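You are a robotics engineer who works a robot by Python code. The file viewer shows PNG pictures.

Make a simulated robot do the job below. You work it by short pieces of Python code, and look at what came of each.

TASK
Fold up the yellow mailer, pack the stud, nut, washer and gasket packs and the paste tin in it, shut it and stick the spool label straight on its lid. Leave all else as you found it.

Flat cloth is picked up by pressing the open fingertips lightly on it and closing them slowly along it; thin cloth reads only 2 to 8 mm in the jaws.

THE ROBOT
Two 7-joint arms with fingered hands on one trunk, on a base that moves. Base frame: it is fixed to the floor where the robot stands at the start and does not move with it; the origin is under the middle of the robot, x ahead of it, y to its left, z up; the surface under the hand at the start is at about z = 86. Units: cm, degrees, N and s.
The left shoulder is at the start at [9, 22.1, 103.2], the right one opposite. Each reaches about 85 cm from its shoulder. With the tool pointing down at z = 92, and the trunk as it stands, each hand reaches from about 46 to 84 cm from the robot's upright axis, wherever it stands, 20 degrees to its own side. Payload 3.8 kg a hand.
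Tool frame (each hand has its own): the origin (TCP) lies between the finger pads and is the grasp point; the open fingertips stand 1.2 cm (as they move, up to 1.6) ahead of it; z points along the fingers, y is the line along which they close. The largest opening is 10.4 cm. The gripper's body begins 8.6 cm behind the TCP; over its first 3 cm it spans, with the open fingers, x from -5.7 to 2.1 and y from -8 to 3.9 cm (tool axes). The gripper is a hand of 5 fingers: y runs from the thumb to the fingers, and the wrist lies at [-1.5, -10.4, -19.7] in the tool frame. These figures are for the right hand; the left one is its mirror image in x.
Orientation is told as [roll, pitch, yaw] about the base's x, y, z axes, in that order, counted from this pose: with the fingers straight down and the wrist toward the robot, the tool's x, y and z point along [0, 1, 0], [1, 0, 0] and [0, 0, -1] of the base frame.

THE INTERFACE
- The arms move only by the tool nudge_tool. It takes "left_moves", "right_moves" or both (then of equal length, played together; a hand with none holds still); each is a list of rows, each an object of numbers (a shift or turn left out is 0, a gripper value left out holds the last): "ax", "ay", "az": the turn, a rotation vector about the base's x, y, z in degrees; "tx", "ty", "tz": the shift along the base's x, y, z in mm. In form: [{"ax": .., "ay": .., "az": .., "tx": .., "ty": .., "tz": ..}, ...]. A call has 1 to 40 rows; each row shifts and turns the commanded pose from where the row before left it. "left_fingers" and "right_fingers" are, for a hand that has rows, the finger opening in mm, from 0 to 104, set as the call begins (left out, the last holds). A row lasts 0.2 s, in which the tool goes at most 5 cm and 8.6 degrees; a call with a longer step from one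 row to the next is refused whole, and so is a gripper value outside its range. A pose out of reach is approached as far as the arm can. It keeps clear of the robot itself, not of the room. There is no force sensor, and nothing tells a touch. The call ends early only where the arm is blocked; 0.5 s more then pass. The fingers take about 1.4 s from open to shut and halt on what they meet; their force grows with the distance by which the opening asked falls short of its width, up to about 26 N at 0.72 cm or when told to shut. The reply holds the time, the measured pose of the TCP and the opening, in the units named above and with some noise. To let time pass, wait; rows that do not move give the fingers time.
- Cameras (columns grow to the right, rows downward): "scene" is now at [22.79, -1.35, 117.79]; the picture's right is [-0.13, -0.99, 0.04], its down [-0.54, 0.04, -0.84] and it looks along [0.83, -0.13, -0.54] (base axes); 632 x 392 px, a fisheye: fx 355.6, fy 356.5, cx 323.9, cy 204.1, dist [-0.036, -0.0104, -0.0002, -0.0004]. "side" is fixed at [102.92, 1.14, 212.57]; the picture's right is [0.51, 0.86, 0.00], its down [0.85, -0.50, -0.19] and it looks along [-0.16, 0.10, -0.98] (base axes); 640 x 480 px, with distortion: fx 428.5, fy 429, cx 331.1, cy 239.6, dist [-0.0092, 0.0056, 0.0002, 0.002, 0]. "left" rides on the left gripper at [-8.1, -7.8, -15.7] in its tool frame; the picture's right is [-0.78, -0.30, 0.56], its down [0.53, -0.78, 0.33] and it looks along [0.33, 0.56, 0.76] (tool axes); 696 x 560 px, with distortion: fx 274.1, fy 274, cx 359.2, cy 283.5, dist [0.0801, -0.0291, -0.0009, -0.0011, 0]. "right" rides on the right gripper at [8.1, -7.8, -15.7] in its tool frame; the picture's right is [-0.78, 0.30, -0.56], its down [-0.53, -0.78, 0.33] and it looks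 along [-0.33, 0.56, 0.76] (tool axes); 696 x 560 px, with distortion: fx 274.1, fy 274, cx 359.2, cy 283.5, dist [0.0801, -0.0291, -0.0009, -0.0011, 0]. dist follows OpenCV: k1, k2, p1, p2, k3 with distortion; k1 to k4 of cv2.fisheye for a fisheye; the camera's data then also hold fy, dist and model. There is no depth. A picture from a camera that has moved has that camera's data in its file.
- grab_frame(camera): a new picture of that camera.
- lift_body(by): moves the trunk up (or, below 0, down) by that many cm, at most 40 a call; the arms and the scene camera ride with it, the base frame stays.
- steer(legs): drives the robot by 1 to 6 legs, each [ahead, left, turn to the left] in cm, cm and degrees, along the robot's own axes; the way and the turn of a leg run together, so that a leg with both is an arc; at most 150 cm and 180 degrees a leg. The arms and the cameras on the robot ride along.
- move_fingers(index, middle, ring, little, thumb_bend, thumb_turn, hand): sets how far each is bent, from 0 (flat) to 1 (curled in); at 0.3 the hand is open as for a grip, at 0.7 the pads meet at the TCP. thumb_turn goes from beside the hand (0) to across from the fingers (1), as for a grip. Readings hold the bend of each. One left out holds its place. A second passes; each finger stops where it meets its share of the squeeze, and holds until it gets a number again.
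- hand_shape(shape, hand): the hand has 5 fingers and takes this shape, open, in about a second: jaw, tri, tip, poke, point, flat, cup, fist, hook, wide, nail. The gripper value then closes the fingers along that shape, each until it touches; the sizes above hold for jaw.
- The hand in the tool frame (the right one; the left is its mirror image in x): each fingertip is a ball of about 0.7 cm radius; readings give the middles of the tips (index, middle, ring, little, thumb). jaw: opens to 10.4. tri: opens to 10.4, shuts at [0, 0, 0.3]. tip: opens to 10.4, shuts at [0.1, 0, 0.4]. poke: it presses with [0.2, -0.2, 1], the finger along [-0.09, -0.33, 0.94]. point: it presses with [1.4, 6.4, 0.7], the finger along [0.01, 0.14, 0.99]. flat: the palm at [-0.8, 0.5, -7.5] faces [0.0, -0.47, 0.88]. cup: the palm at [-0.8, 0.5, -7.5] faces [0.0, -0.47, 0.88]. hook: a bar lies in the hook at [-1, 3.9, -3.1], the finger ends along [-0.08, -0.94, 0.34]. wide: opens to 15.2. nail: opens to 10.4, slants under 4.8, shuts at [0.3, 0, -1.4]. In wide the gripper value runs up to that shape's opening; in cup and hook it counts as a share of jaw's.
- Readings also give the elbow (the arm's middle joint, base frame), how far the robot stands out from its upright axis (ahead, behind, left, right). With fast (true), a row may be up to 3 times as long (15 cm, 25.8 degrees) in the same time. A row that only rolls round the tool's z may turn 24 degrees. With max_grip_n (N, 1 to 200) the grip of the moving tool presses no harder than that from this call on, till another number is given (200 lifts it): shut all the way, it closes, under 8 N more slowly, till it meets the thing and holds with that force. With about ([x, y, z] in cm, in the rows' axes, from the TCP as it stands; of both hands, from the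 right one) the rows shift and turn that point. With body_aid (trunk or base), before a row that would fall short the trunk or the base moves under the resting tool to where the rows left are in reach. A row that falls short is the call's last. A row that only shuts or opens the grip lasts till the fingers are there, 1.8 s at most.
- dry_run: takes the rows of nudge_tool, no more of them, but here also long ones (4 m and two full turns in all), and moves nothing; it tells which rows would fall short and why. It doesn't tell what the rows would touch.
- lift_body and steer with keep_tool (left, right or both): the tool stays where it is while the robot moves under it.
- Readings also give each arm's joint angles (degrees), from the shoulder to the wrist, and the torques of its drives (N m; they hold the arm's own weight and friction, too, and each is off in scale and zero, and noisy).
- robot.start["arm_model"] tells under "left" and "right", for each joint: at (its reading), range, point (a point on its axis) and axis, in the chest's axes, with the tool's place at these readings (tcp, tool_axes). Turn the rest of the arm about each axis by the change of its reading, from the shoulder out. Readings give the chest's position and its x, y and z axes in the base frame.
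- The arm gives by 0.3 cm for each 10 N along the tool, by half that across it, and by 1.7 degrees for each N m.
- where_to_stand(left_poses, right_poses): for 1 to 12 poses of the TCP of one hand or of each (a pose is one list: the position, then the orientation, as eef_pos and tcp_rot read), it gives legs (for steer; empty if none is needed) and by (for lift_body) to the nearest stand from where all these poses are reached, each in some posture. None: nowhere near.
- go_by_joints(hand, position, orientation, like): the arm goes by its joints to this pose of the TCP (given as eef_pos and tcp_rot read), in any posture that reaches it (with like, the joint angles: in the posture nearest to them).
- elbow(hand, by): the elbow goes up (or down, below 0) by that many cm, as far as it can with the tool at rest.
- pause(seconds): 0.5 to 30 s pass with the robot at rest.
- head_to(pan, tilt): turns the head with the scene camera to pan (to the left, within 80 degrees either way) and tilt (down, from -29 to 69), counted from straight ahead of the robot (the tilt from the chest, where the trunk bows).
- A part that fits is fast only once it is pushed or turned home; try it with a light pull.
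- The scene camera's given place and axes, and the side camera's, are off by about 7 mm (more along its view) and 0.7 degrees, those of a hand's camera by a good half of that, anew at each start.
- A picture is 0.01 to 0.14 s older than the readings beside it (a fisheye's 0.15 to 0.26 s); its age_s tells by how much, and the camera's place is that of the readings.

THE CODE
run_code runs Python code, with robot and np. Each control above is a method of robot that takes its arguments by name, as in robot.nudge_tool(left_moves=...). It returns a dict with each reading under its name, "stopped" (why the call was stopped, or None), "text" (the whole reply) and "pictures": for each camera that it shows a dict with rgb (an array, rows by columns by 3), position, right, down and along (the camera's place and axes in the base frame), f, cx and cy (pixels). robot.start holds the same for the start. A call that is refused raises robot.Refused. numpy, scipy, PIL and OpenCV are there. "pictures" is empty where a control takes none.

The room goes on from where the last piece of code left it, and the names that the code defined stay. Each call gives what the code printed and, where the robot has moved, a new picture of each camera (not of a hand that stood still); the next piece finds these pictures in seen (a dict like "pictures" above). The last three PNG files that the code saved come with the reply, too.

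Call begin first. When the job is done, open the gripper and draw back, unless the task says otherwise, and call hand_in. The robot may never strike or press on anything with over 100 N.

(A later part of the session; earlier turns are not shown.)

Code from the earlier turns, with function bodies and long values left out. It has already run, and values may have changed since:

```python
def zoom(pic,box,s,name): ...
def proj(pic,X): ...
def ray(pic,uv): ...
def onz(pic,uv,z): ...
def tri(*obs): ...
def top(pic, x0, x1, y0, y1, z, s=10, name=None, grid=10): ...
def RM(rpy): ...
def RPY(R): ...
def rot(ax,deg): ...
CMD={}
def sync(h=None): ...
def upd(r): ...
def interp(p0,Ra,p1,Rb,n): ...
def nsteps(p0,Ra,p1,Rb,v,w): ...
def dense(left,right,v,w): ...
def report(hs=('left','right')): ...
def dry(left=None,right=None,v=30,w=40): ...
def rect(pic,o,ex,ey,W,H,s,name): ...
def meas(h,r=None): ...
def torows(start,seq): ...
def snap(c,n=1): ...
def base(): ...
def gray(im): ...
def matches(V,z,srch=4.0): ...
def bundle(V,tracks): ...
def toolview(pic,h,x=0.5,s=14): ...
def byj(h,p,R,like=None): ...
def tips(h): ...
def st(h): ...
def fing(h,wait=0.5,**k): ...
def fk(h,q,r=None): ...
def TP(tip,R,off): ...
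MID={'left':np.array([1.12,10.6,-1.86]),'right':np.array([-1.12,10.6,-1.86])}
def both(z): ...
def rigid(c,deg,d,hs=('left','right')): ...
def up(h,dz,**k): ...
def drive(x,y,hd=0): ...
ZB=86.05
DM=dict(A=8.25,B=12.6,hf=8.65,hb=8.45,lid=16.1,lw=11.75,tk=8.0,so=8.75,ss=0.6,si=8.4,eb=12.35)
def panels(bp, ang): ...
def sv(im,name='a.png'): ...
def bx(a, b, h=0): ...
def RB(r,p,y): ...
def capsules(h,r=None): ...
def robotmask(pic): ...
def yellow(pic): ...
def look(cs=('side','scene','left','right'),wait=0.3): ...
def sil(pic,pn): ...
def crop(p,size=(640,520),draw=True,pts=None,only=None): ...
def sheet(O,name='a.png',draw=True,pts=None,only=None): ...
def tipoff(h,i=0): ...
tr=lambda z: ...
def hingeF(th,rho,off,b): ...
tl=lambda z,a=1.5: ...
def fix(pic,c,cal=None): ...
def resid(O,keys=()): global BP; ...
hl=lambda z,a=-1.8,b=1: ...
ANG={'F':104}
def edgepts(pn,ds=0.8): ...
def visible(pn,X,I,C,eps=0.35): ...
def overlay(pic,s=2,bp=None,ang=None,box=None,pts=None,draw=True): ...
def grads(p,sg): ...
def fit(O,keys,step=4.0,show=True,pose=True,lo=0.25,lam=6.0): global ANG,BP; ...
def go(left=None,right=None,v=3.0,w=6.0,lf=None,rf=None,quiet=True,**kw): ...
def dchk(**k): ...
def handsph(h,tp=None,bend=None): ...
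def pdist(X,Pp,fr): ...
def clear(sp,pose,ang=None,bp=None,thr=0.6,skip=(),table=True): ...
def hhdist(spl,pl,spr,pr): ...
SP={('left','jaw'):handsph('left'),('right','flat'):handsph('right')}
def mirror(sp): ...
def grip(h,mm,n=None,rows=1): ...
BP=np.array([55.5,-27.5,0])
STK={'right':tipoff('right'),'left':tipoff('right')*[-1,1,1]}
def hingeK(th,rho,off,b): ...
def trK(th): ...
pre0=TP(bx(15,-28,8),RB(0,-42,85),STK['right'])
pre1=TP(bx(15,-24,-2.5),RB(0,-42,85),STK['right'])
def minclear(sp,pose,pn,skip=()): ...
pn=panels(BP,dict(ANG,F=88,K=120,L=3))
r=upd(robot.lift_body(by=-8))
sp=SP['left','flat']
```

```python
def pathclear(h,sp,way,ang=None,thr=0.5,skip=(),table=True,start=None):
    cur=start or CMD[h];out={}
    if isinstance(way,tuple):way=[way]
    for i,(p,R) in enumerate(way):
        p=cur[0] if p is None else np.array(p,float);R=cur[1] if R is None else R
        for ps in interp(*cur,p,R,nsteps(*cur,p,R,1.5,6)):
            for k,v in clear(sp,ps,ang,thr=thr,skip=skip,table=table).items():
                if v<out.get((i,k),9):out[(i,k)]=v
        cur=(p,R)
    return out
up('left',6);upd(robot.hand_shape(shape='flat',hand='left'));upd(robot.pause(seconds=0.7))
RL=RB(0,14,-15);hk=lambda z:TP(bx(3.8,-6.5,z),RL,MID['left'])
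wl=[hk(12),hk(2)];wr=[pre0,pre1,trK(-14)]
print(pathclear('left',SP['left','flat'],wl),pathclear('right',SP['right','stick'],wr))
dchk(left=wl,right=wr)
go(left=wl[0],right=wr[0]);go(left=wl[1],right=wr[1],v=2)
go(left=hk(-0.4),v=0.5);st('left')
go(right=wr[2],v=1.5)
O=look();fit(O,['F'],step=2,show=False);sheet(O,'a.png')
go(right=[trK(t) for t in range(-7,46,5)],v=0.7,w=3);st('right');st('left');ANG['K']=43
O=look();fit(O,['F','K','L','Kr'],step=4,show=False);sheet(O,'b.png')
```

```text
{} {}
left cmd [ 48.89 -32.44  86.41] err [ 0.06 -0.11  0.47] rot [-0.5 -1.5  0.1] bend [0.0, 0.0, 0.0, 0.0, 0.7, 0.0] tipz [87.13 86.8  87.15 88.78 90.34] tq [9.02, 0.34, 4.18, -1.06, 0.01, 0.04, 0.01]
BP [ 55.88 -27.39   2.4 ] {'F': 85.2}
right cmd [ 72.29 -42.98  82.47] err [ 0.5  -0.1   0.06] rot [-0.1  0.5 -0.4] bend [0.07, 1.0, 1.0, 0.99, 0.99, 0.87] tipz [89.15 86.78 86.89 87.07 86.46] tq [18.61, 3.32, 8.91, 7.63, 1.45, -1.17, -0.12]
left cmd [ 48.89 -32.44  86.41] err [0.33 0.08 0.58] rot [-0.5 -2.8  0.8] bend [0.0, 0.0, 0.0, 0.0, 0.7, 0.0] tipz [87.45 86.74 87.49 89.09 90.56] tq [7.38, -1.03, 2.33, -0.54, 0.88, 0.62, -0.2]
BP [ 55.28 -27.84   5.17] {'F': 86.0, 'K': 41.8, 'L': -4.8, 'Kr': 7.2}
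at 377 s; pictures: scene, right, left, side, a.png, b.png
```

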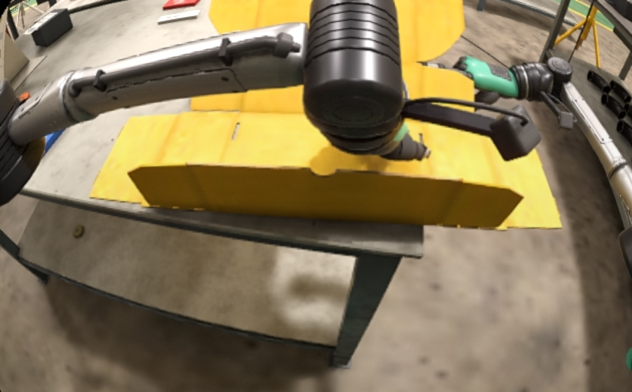

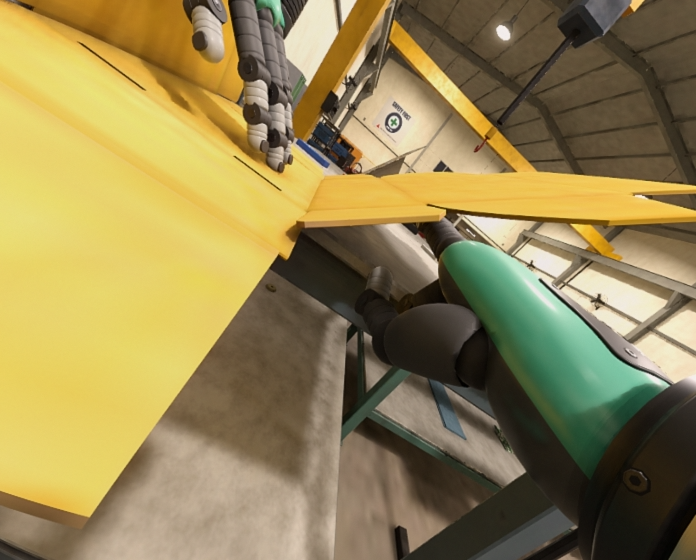

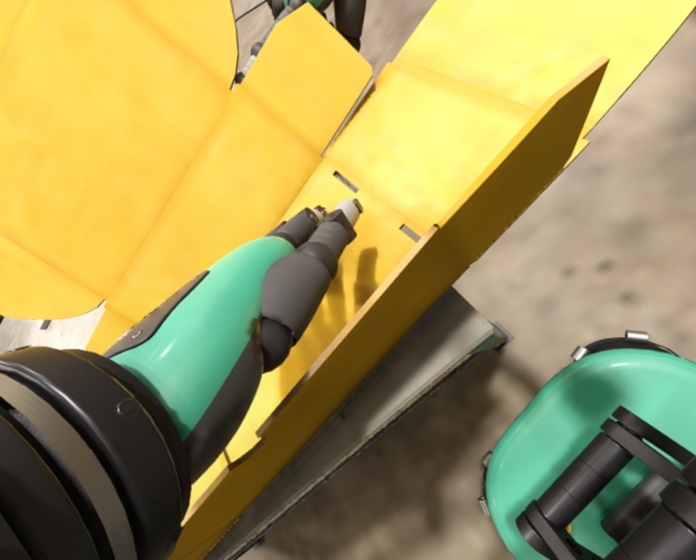

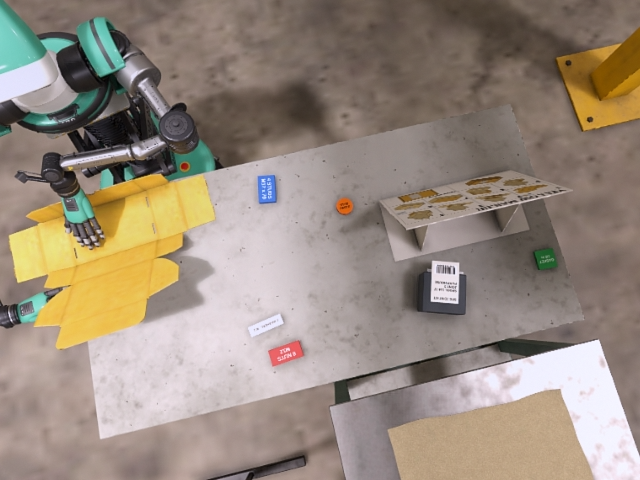

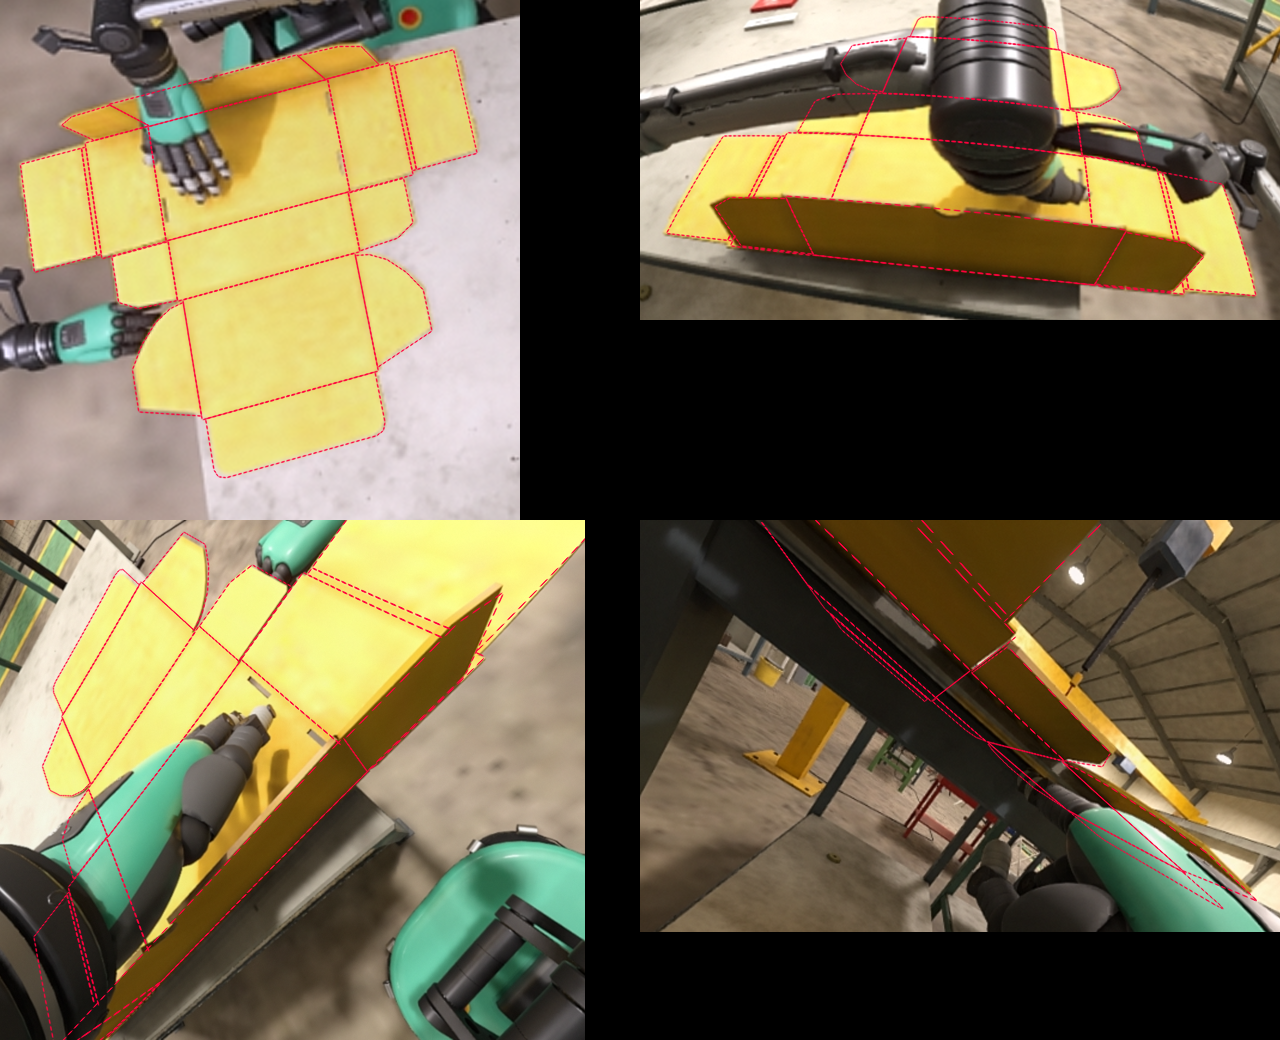

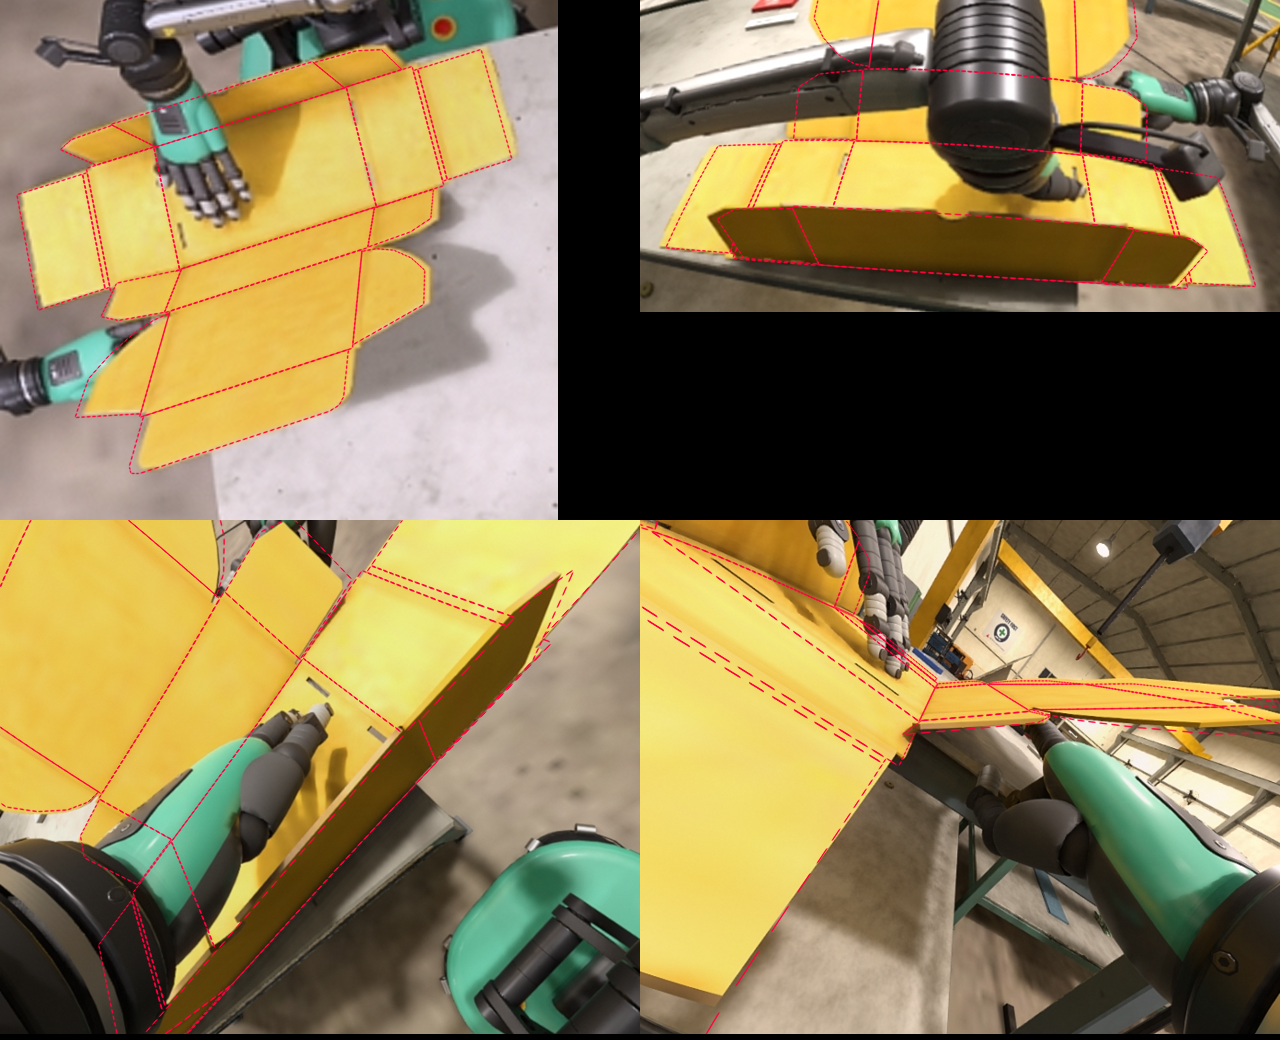

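```python
def trK(th):
    b=np.interp(th,[45,70],[-9.8,-8.5]);yaw=np.interp(th,[0,30,70,120],[88,90,97,102]);pit=np.interp(th,[0,30,70,120],[-42,-42,-25,-12])
    return TP(hingeK(th,7.2,0.9,b),RB(0,pit,yaw),STK['right'])
ANG.update(Kr=0,L=0)
dchk(right=[trK(50),trK(90),trK(124)])
go(right=[trK(t) for t in range(50,96,5)],v=0.7,w=3);st('right');st('left');ANG['K']=90
O=look();fit(O,['F','K','L'],step=4,show=False);sheet(O,'a.png')
```

```text
right cmd [ 67.81 -43.41  87.8 ] err [ 0.19 -0.15  0.15] rot [ 0.   0.3 -0.6] bend [0.01, 1.0, 1.0, 0.99, 0.99, 0.87] tipz [93.02 93.22 93.47 93.7  91.39] tq [16.25, 3.56, 10.79, 4.67, 1.12, -0.29, -0.21]
left cmd [ 48.89 -32.44  86.41] err [ 0.3  -0.07  0.55] rot [-0.4 -2.4  0.4] bend [0.0, 0.0, 0.0, 0.0, 0.7, 0.0] tipz [87.35 86.77 87.39 89.   90.49] tq [8.41, -0.05, 2.93, -0.84, 0.55, 0.03, -0.06]
BP [ 55.16 -27.43   4.88] {'F': 86.0, 'K': 91.0, 'L': -2.2, 'Kr': 0}
at 381 s; pictures: scene, right, side, a.png
```

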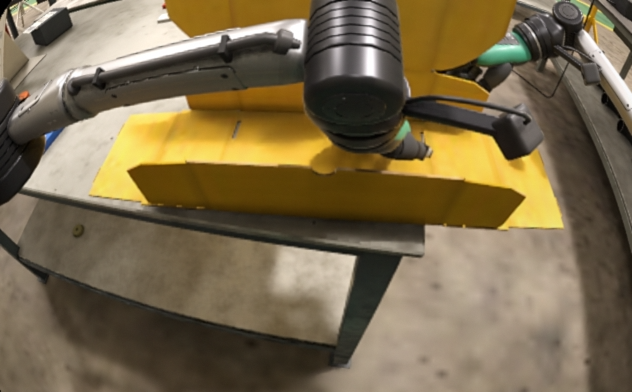

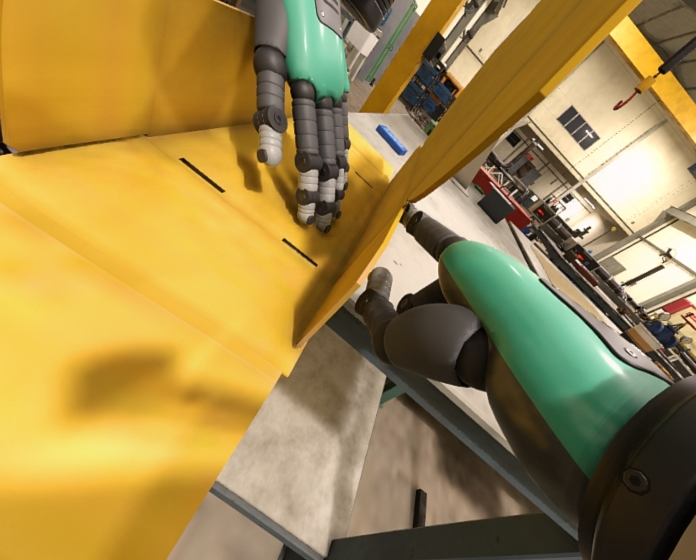

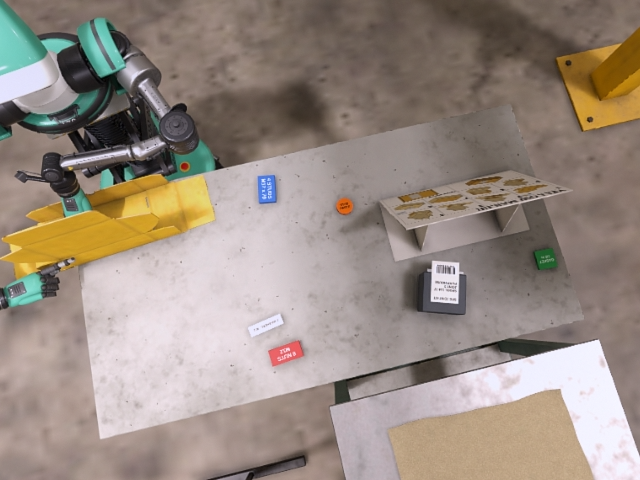

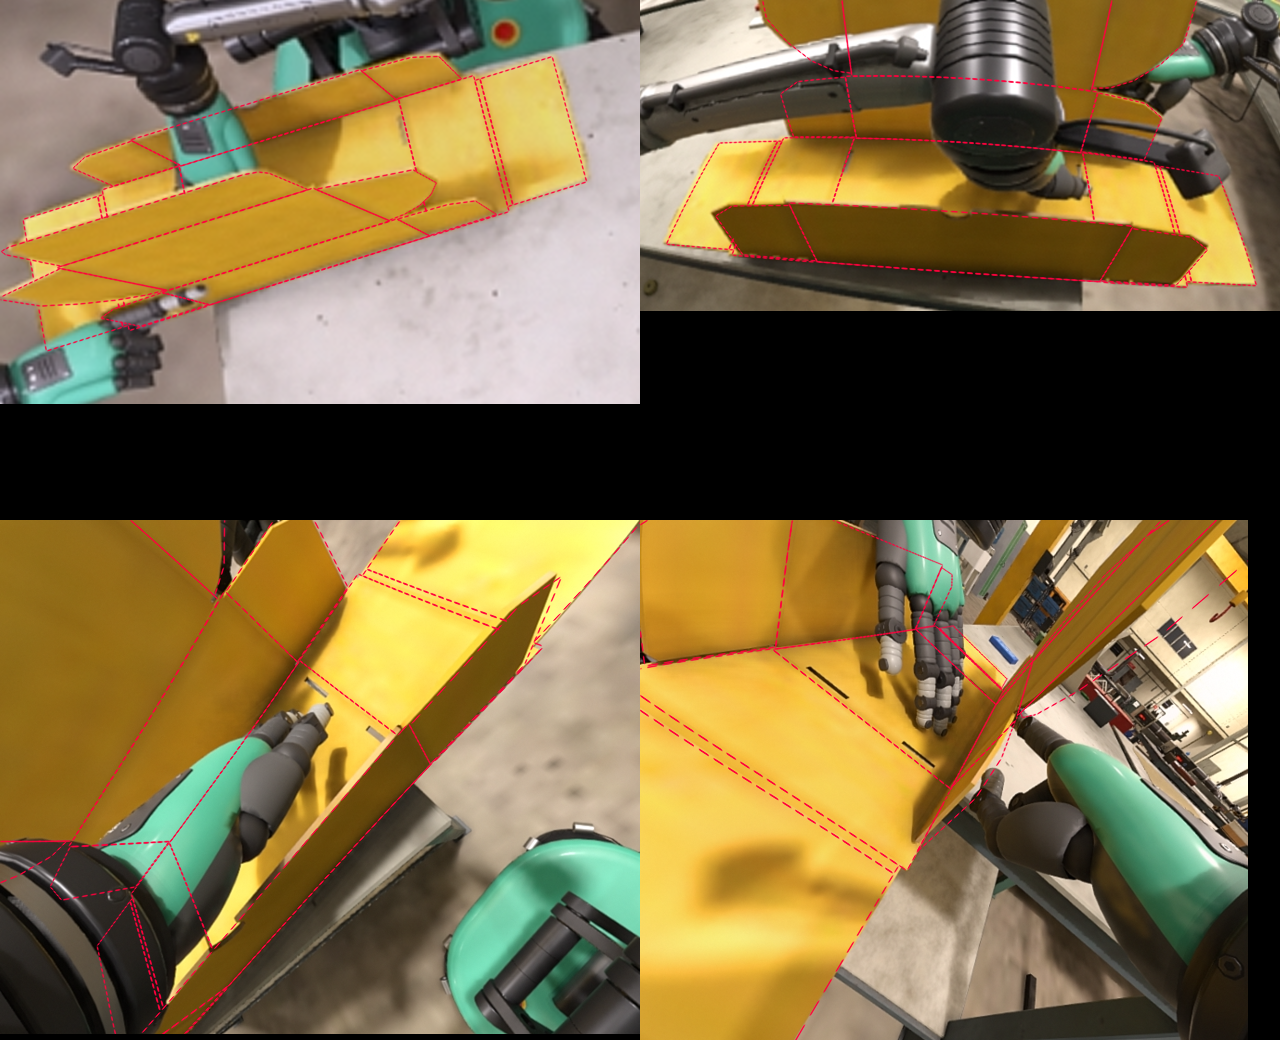

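```python
go(right=[trK(t) for t in range(100,121,5)],v=0.6,w=3);st('right');st('left');ANG['K']=116
O=look();fit(O,['F','K','L','Kr'],step=4,show=False);sheet(O,'a.png')
go(right=[trK(t) for t in range(115,72,-7)],v=0.6,w=3);ANG['K']=88
O=look();fit(O,['F','K','L','Kr'],step=4,show=False);sheet(O,'b.png')
```

```text
right cmd [ 65.04 -43.72  88.23] err [ 0.11 -0.19  0.02] rot [ 0.2  0.1 -0.3] bend [0.06, 1.0, 1.0, 0.99, 0.99, 0.87] tipz [92.21 93.77 94.07 94.32 91.52] tq [14.92, 3.07, 9.42, 2.77, 0.59, -0.23, -0.11]
left cmd [ 48.89 -32.44  86.41] err [ 0.24 -0.09  0.56] rot [-0.6 -2.7  0.2] bend [0.0, 0.0, 0.0, 0.0, 0.7, 0.0] tipz [87.43 86.68 87.46 89.06 90.55] tq [7.98, -0.05, 2.66, -0.92, 0.95, -0.13, -0.06]
BP [ 55.2  -27.39   4.73] {'F': 86.0, 'K': 120, 'L': -4.2, 'Kr': 0.5}
BP [ 55.12 -26.9    4.88] {'F': 86.0, 'K': 81.0, 'L': -6.2, 'Kr': -1.2}
at 388 s; pictures: scene, right, side, a.png, b.png
```

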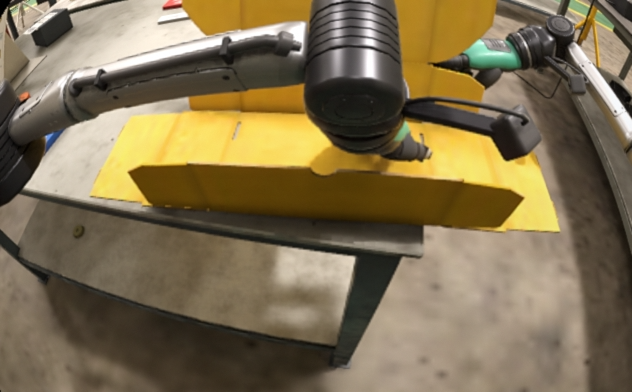

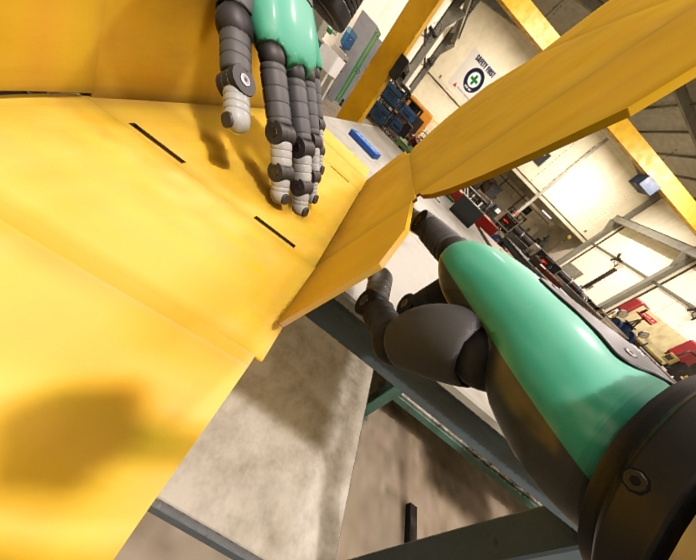

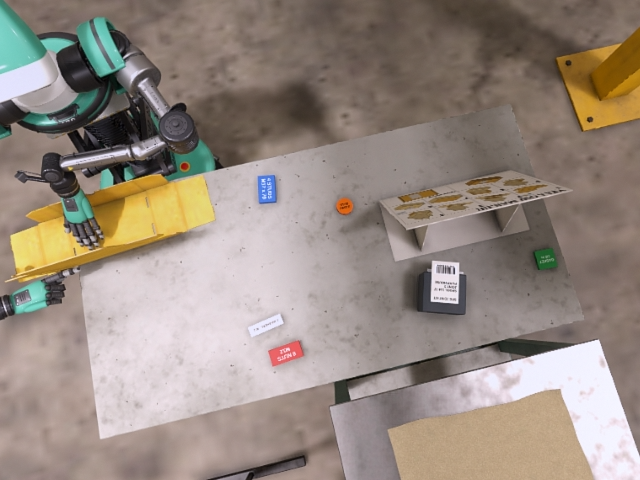

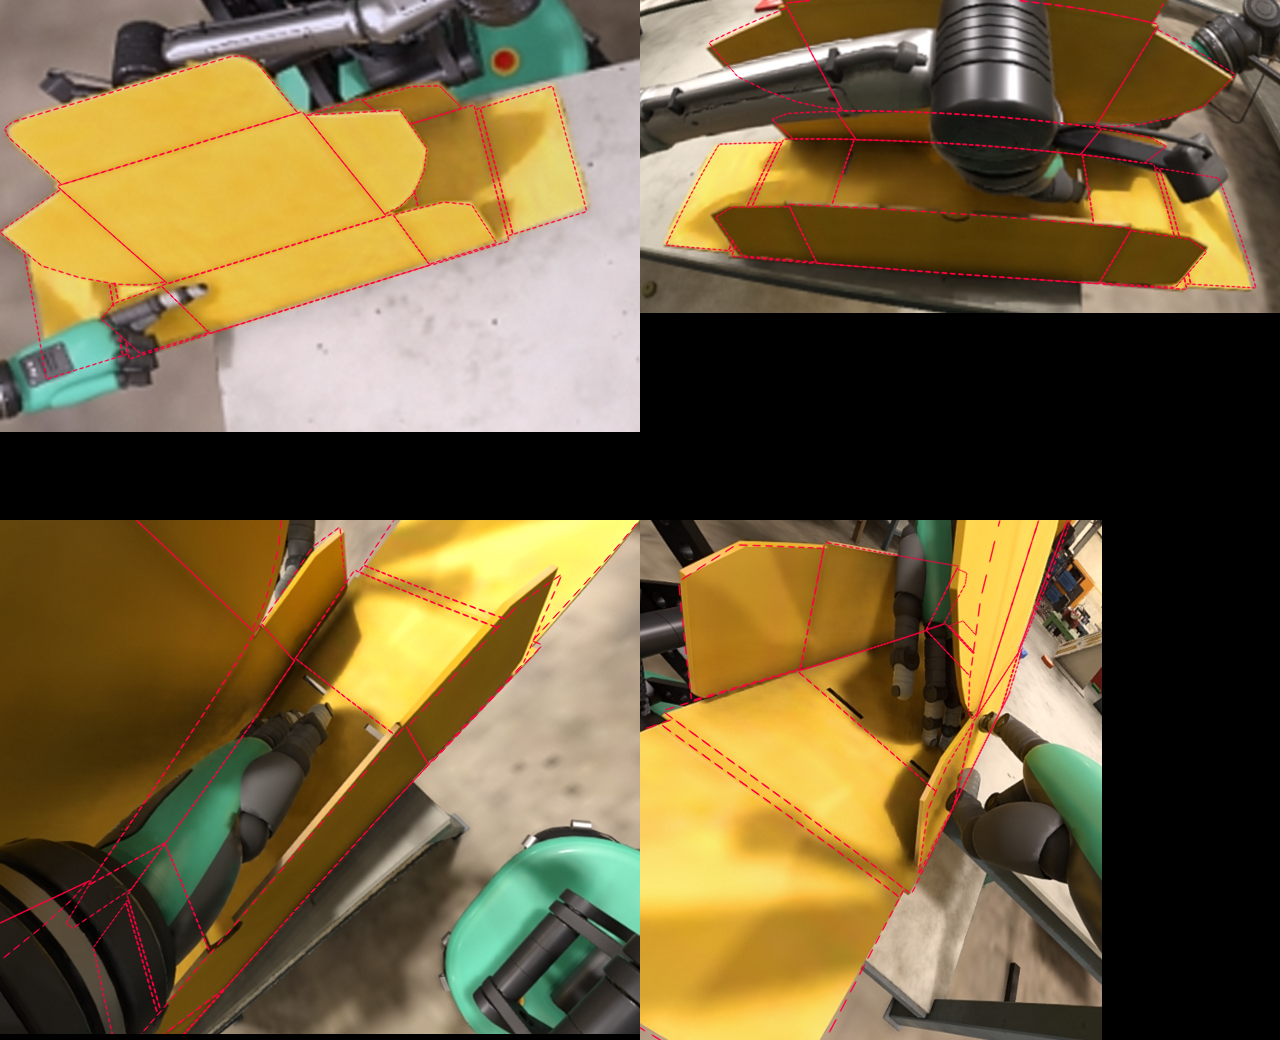

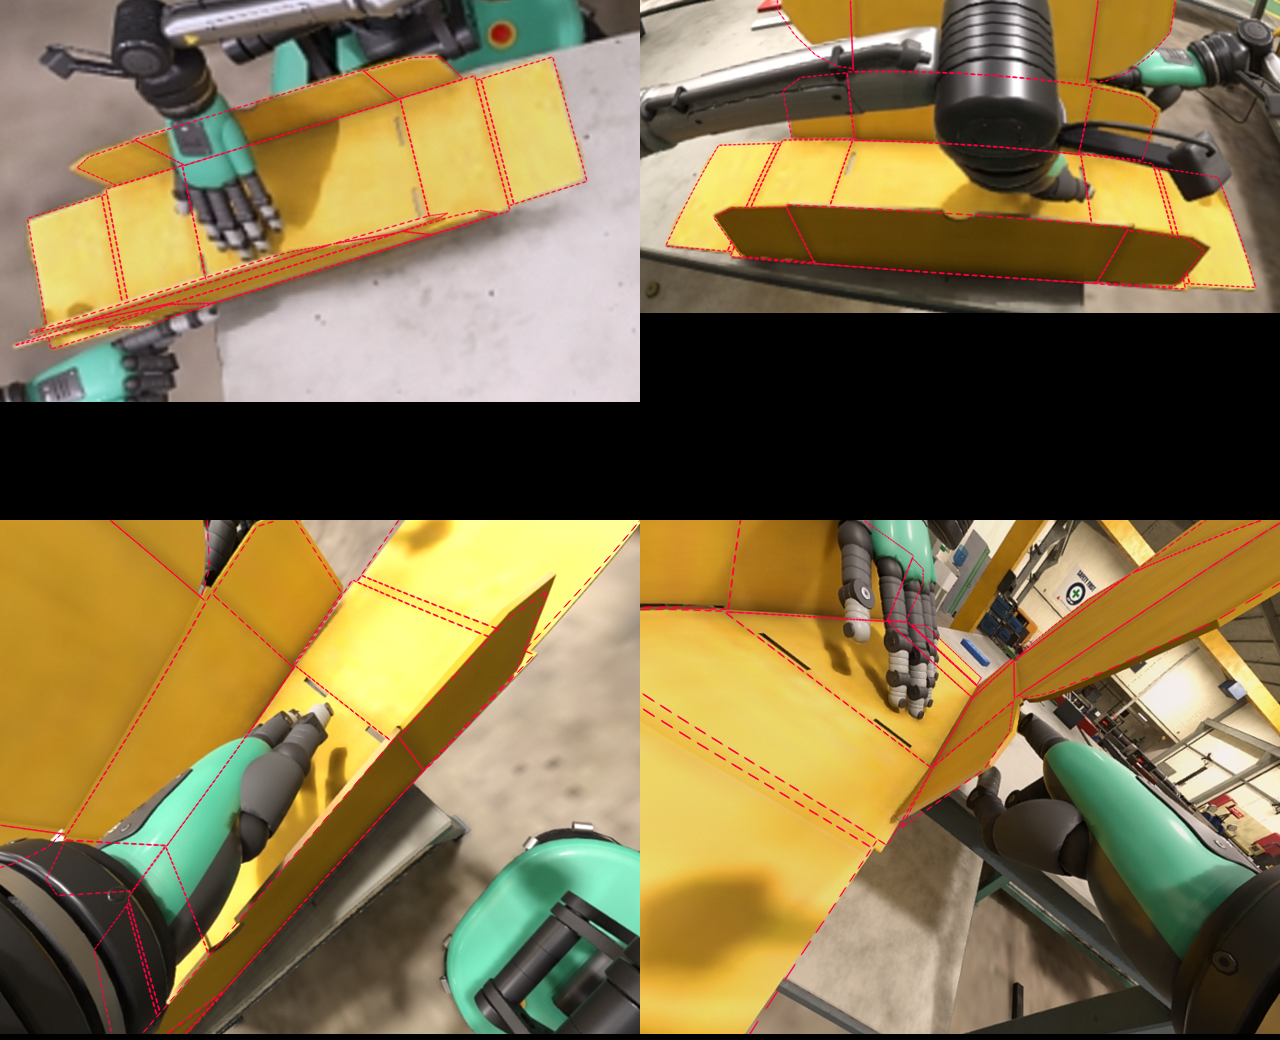

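```python
BP=np.array([55.17,-27.3,4.8])
def trK(th):
    yaw=np.interp(th,[0,30,70,120,135],[88,90,97,102,103]);pit=np.interp(th,[0,30,70,120,135],[-42,-42,-25,-12,-5])
    return TP(hingeK(th,7.4,0.9,-8.5),RB(0,pit,yaw),STK['right'])
print(clear(SP['right','stick'],trK(130),dict(ANG,K=128,L=-8)))
go(right=[trK(t) for t in range(80,131,5)],v=0.7,w=3);st('right');st('left');ANG['K']=127
O=look();fit(O,['F','K','L','T'],step=4,show=False,pose=False);sheet(O,'a.png')
go(right=[trK(t) for t in range(126,78,-4)],v=0.35,w=3);ANG['K']=90
O=look();fit(O,['F','K','L','T'],step=4,show=False,pose=False);sheet(O,'b.png')
```

```text
{'K:idx': -0.2, 'L:idx': 0.4, 'Kr:thumb': -0.1}
right cmd [ 63.98 -43.99  88.54] err [ 0.18 -0.07  0.14] rot [ 0.2  0.4 -0.5] bend [0.0, 1.0, 1.0, 0.99, 0.99, 0.88] tipz [92.87 94.33 94.65 94.91 91.64] tq [13.63, 3.13, 9.78, 2.31, 0.47, -0.33, -0.21]
left cmd [ 48.89 -32.44  86.41] err [ 0.25 -0.09  0.51] rot [-0.6 -2.2  0.4] bend [0.0, 0.0, 0.0, 0.0, 0.7, 0.0] tipz [87.29 86.71 87.32 88.93 90.45] tq [7.79, -0.92, 3.2, -0.6, 1.01, -0.15, -0.09]
BP [ 55.17 -27.3    4.8 ] {'F': 85.8, 'K': 125.0, 'L': -0.5, 'Kr': -1.2, 'T': 3.2}
BP [ 55.17 -27.3    4.8 ] {'F': 86.2, 'K': 89.5, 'L': -0.5, 'Kr': -1.2, 'T': -2.8}
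at 397 s; pictures: scene, right, side, a.png, b.png
```

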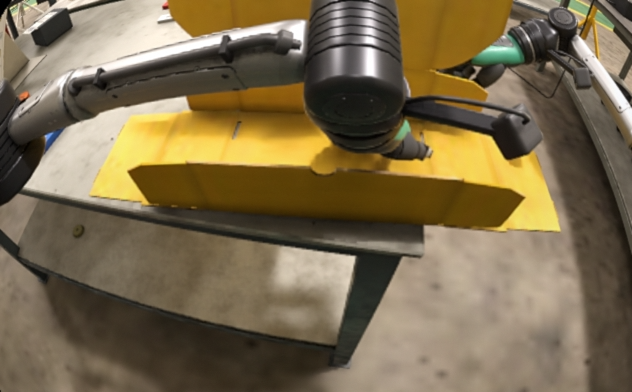

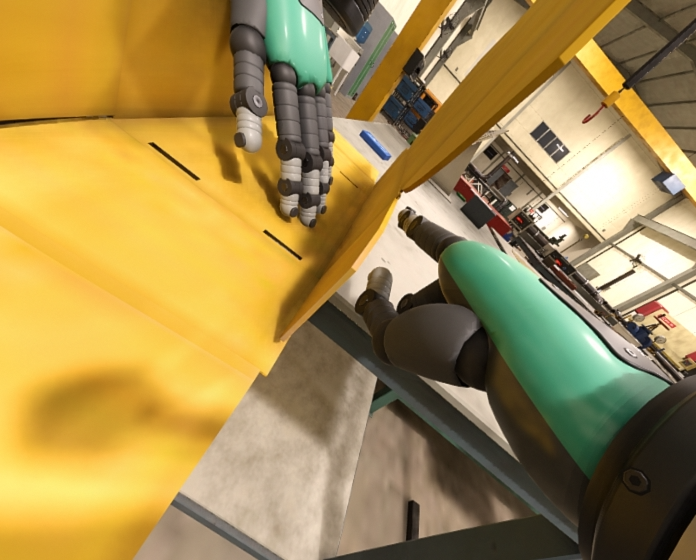

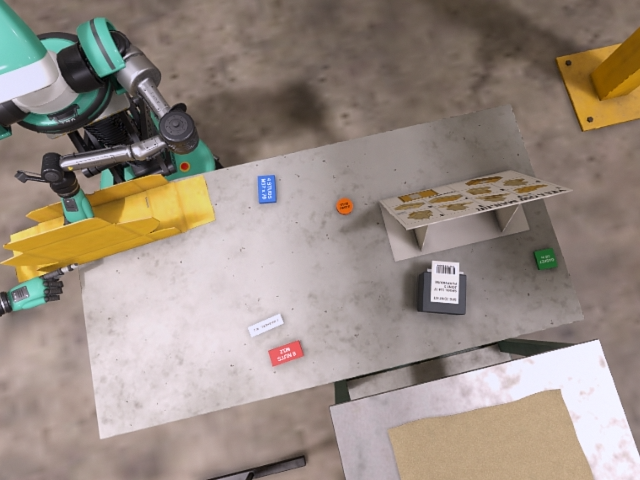

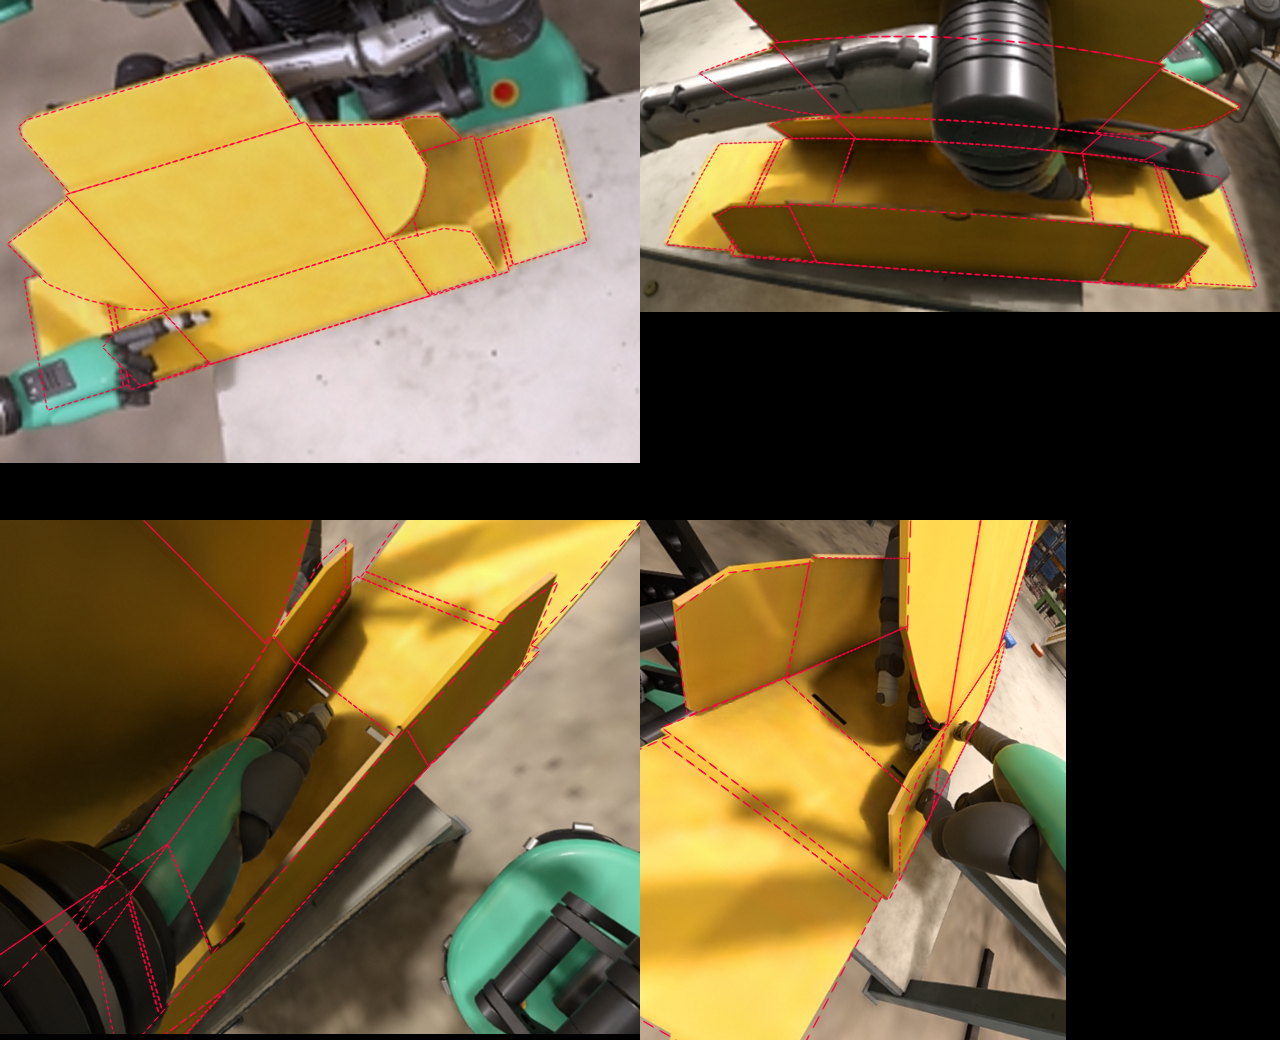

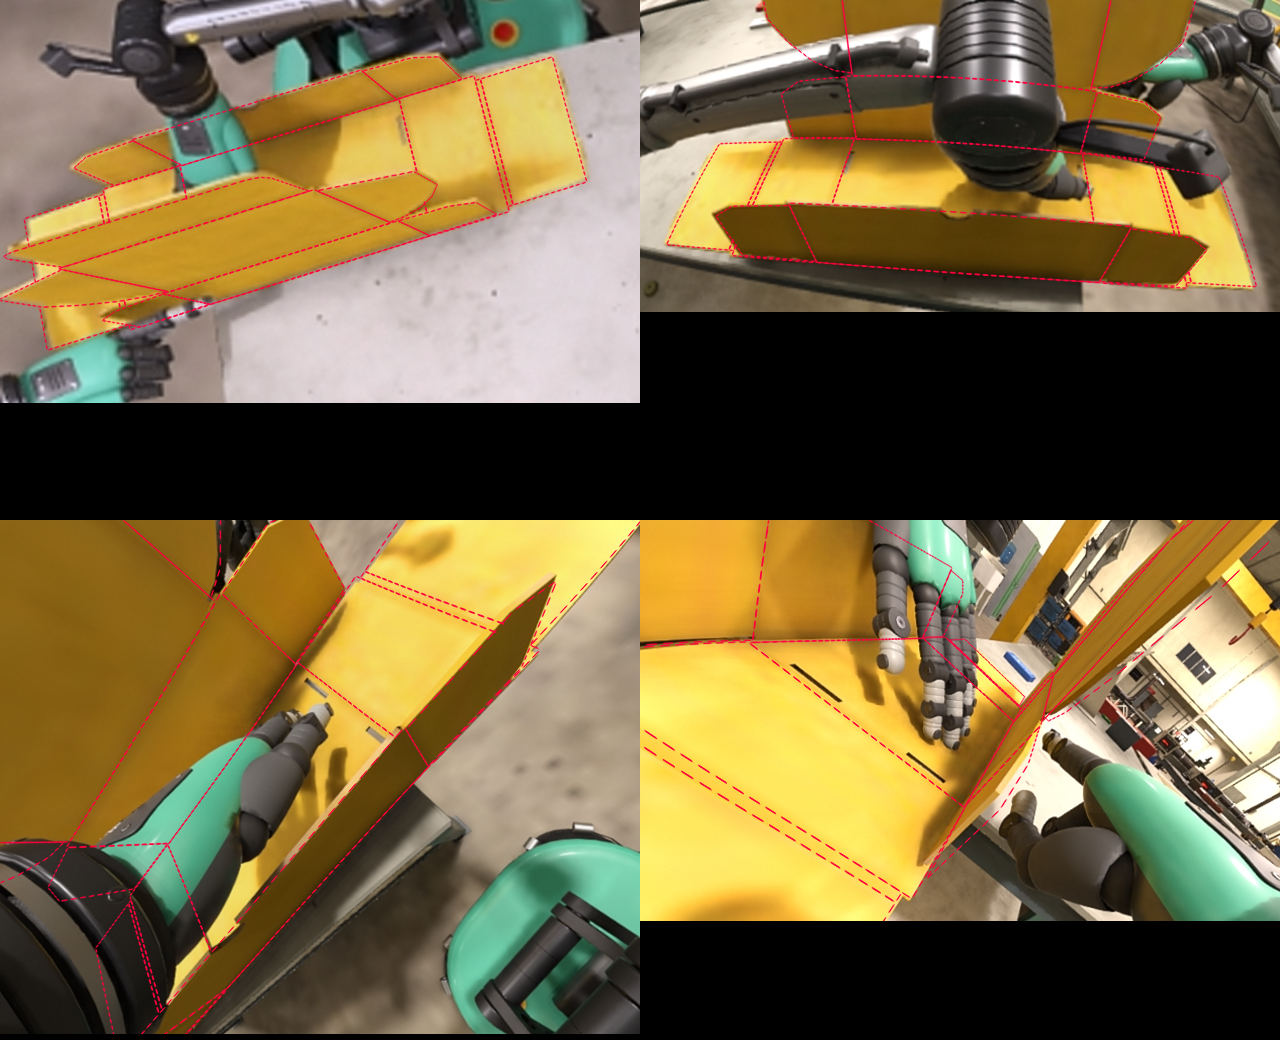

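```python
ANG.update(Kr=0,T=0,L=0)
def earpt(w,s,ph,rho,off,z):
    t=np.radians(ph);k=1 if w=='K' else -1
    lean=(90-ANG[w]);
    return bx(k*(DM['A']+z*np.tan(np.radians(lean))-rho*np.sin(t)+off*np.cos(t)),s*(DM['eb']+rho*np.cos(t)+off*np.sin(t)),z)
def earpose(w,s,ph,z=5.0,rho=6.6):
    h='right' if s<0 else 'left'
    yaw=np.interp(ph,[0,40,90,125],[92,85,72,68]) if w=='K' else np.interp(ph,[0,40,90,125],[40,50,68,72])
    pit=np.interp(ph,[0,40,125],[-28,-25,-18]) if w=='K' else -15
    return TP(earpt(w,s,ph,rho,0.9,z),RB(0,pit,-s*yaw),STK[h])
sp=SP['right','stick']
for ph in [-12,0,20,40,60,80,100,122]:
    print(ph,clear(sp,earpose('K',-1,ph),dict(ANG,Kr=max(ph,0)),thr=1),'|',clear(sp,earpose('F',-1,ph),dict(ANG,Kr=90,Fr=max(ph,0)),thr=1))
hk=lambda z,b=1.5,a=3.3:TP(bx(a,b,z),RB(0,14,-15),MID['left'])
print(hhdist(SP['left','flat'],hk(0.8),sp,earpose('K',-1,125)),hhdist(SP['left','flat'],hk(0.8),sp,earpose('F',-1,125)))
print(dry(left=[hk(2.5),hk(0)],right=[earpose('K',-1,p) for p in [-12,40,90,125,60]]+[earpose('F',-1,p) for p in [-12,40,125]])[:200])
```

```text
-12 {} | {}
0 {'Kr:idx': 0.1, 'Ir:thumb': 0.5} | {'Fr:idx': 0.1}
20 {'Kr:idx': 0.1, 'Ir:thumb': -0.3} | {'Fr:idx': 0.1}
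40 {'Kr:idx': 0.1, 'Ir:thumb': -0.1} | {'Fr:idx': 0.1}
60 {'Kr:idx': 0.1, 'Ir:thumb': 0.2} | {'Fr:idx': 0.1}
80 {'Kr:idx': 0.1, 'Sr:thumb': 0.6, 'Mr:thumb': 0.4, 'Ir:thumb': 0.4} | {'Fr:idx': 0.1}
100 {'Kr:idx': 0.1, 'Sr:thumb': 0.6} | {'Fr:idx': 0.1}
122 {'Kr:idx': 0.1, 'Sr:thumb': 0.9} | {'Fr:idx': 0.1}
6.8 5.6
right hand would fall short: row 7, 8 (row 7: joint 4 at its end (1 is at the shoulder); short by 7.5 cm and 16.0 degrees; another posture of the arm reaches the last pose; with body_aid the robot loo
at 397 s; pictures: scene, side
```

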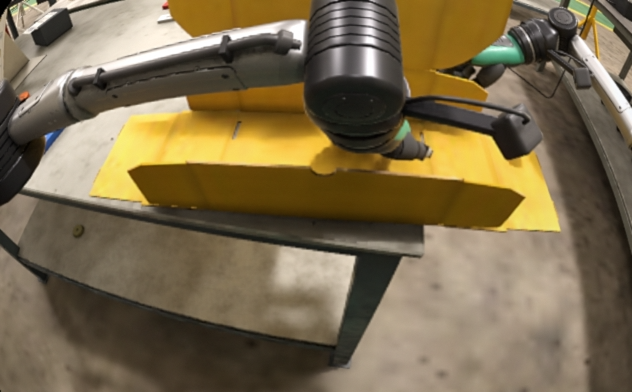

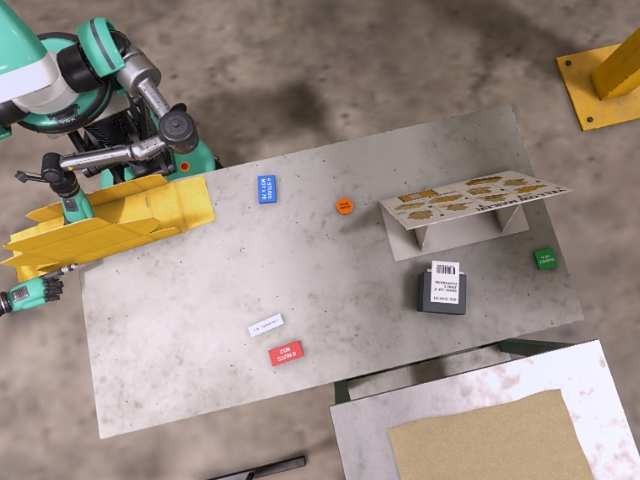

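```python
def earpose(w,s,ph,z=5.0,rho=6.6):
    h='right' if s<0 else 'left'
    yaw=np.interp(ph,[0,40,90,125],[92,85,72,68]) if w=='K' else np.interp(ph,[0,40,90,125],[50,58,68,72])
    return TP(earpt(w,s,ph,rho,0.9,z),RB(0,-14,-s*yaw),STK[h])
go(left=(CMD['left'][0]+[0,0,2.5],None),v=0.6)
go(left=hk(2.3),v=1.5);go(left=hk(-0.2),v=0.5);st('left')
w=[TP(bx(11,-19.5,6),RB(0,-14,95),STK['right']),earpose('K',-1,-12)]
print(pathclear('right',sp,w));go(right=w,v=1.5)
go(right=[earpose('K',-1,p) for p in range(-5,126,5)],v=0.7,w=3);st('right');ANG['Kr']=120
O=look();fit(O,['K','L','Kr'],step=4,show=False);sheet(O,'a.png')
go(right=[earpose('K',-1,p) for p in range(120,70,-5)],v=0.5,w=3);ANG['Kr']=90
O=look();fit(O,['K','L','Kr'],step=4,show=False);sheet(O,'b.png')
```

```text
left cmd [ 47.57 -24.73  86.61] err [ 0.16 -0.09  0.38] rot [-0.3 -1.3 -0.1] bend [0.0, 0.0, 0.0, 0.0, 0.7, 0.0] tipz [87.19 86.8  87.21 88.86 90.41] tq [8.6, 0.51, 4.23, -0.62, -0.07, 0.11, 0.02]
{}
right cmd [ 56.83 -45.28  86.23] err [ 0.23 -0.03  0.1 ] rot [ 0.3 -0.2  0.3] bend [0.0, 1.0, 1.0, 0.99, 0.99, 0.87] tipz [91.89 91.78 92.07 92.32 89.75] tq [7.96, 7.03, 10.59, 0.28, 0.37, 0.99, 0.06]
BP [ 54.79 -26.89   3.3 ] {'F': 86.2, 'K': 73.5, 'L': 0, 'Kr': 118.2, 'T': 0}
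BP [ 54.83 -27.19   3.45] {'F': 86.2, 'K': 73.2, 'L': 0, 'Kr': 85.0, 'T': 0}
at 420 s; pictures: scene, right, left, side, a.png, b.png
```

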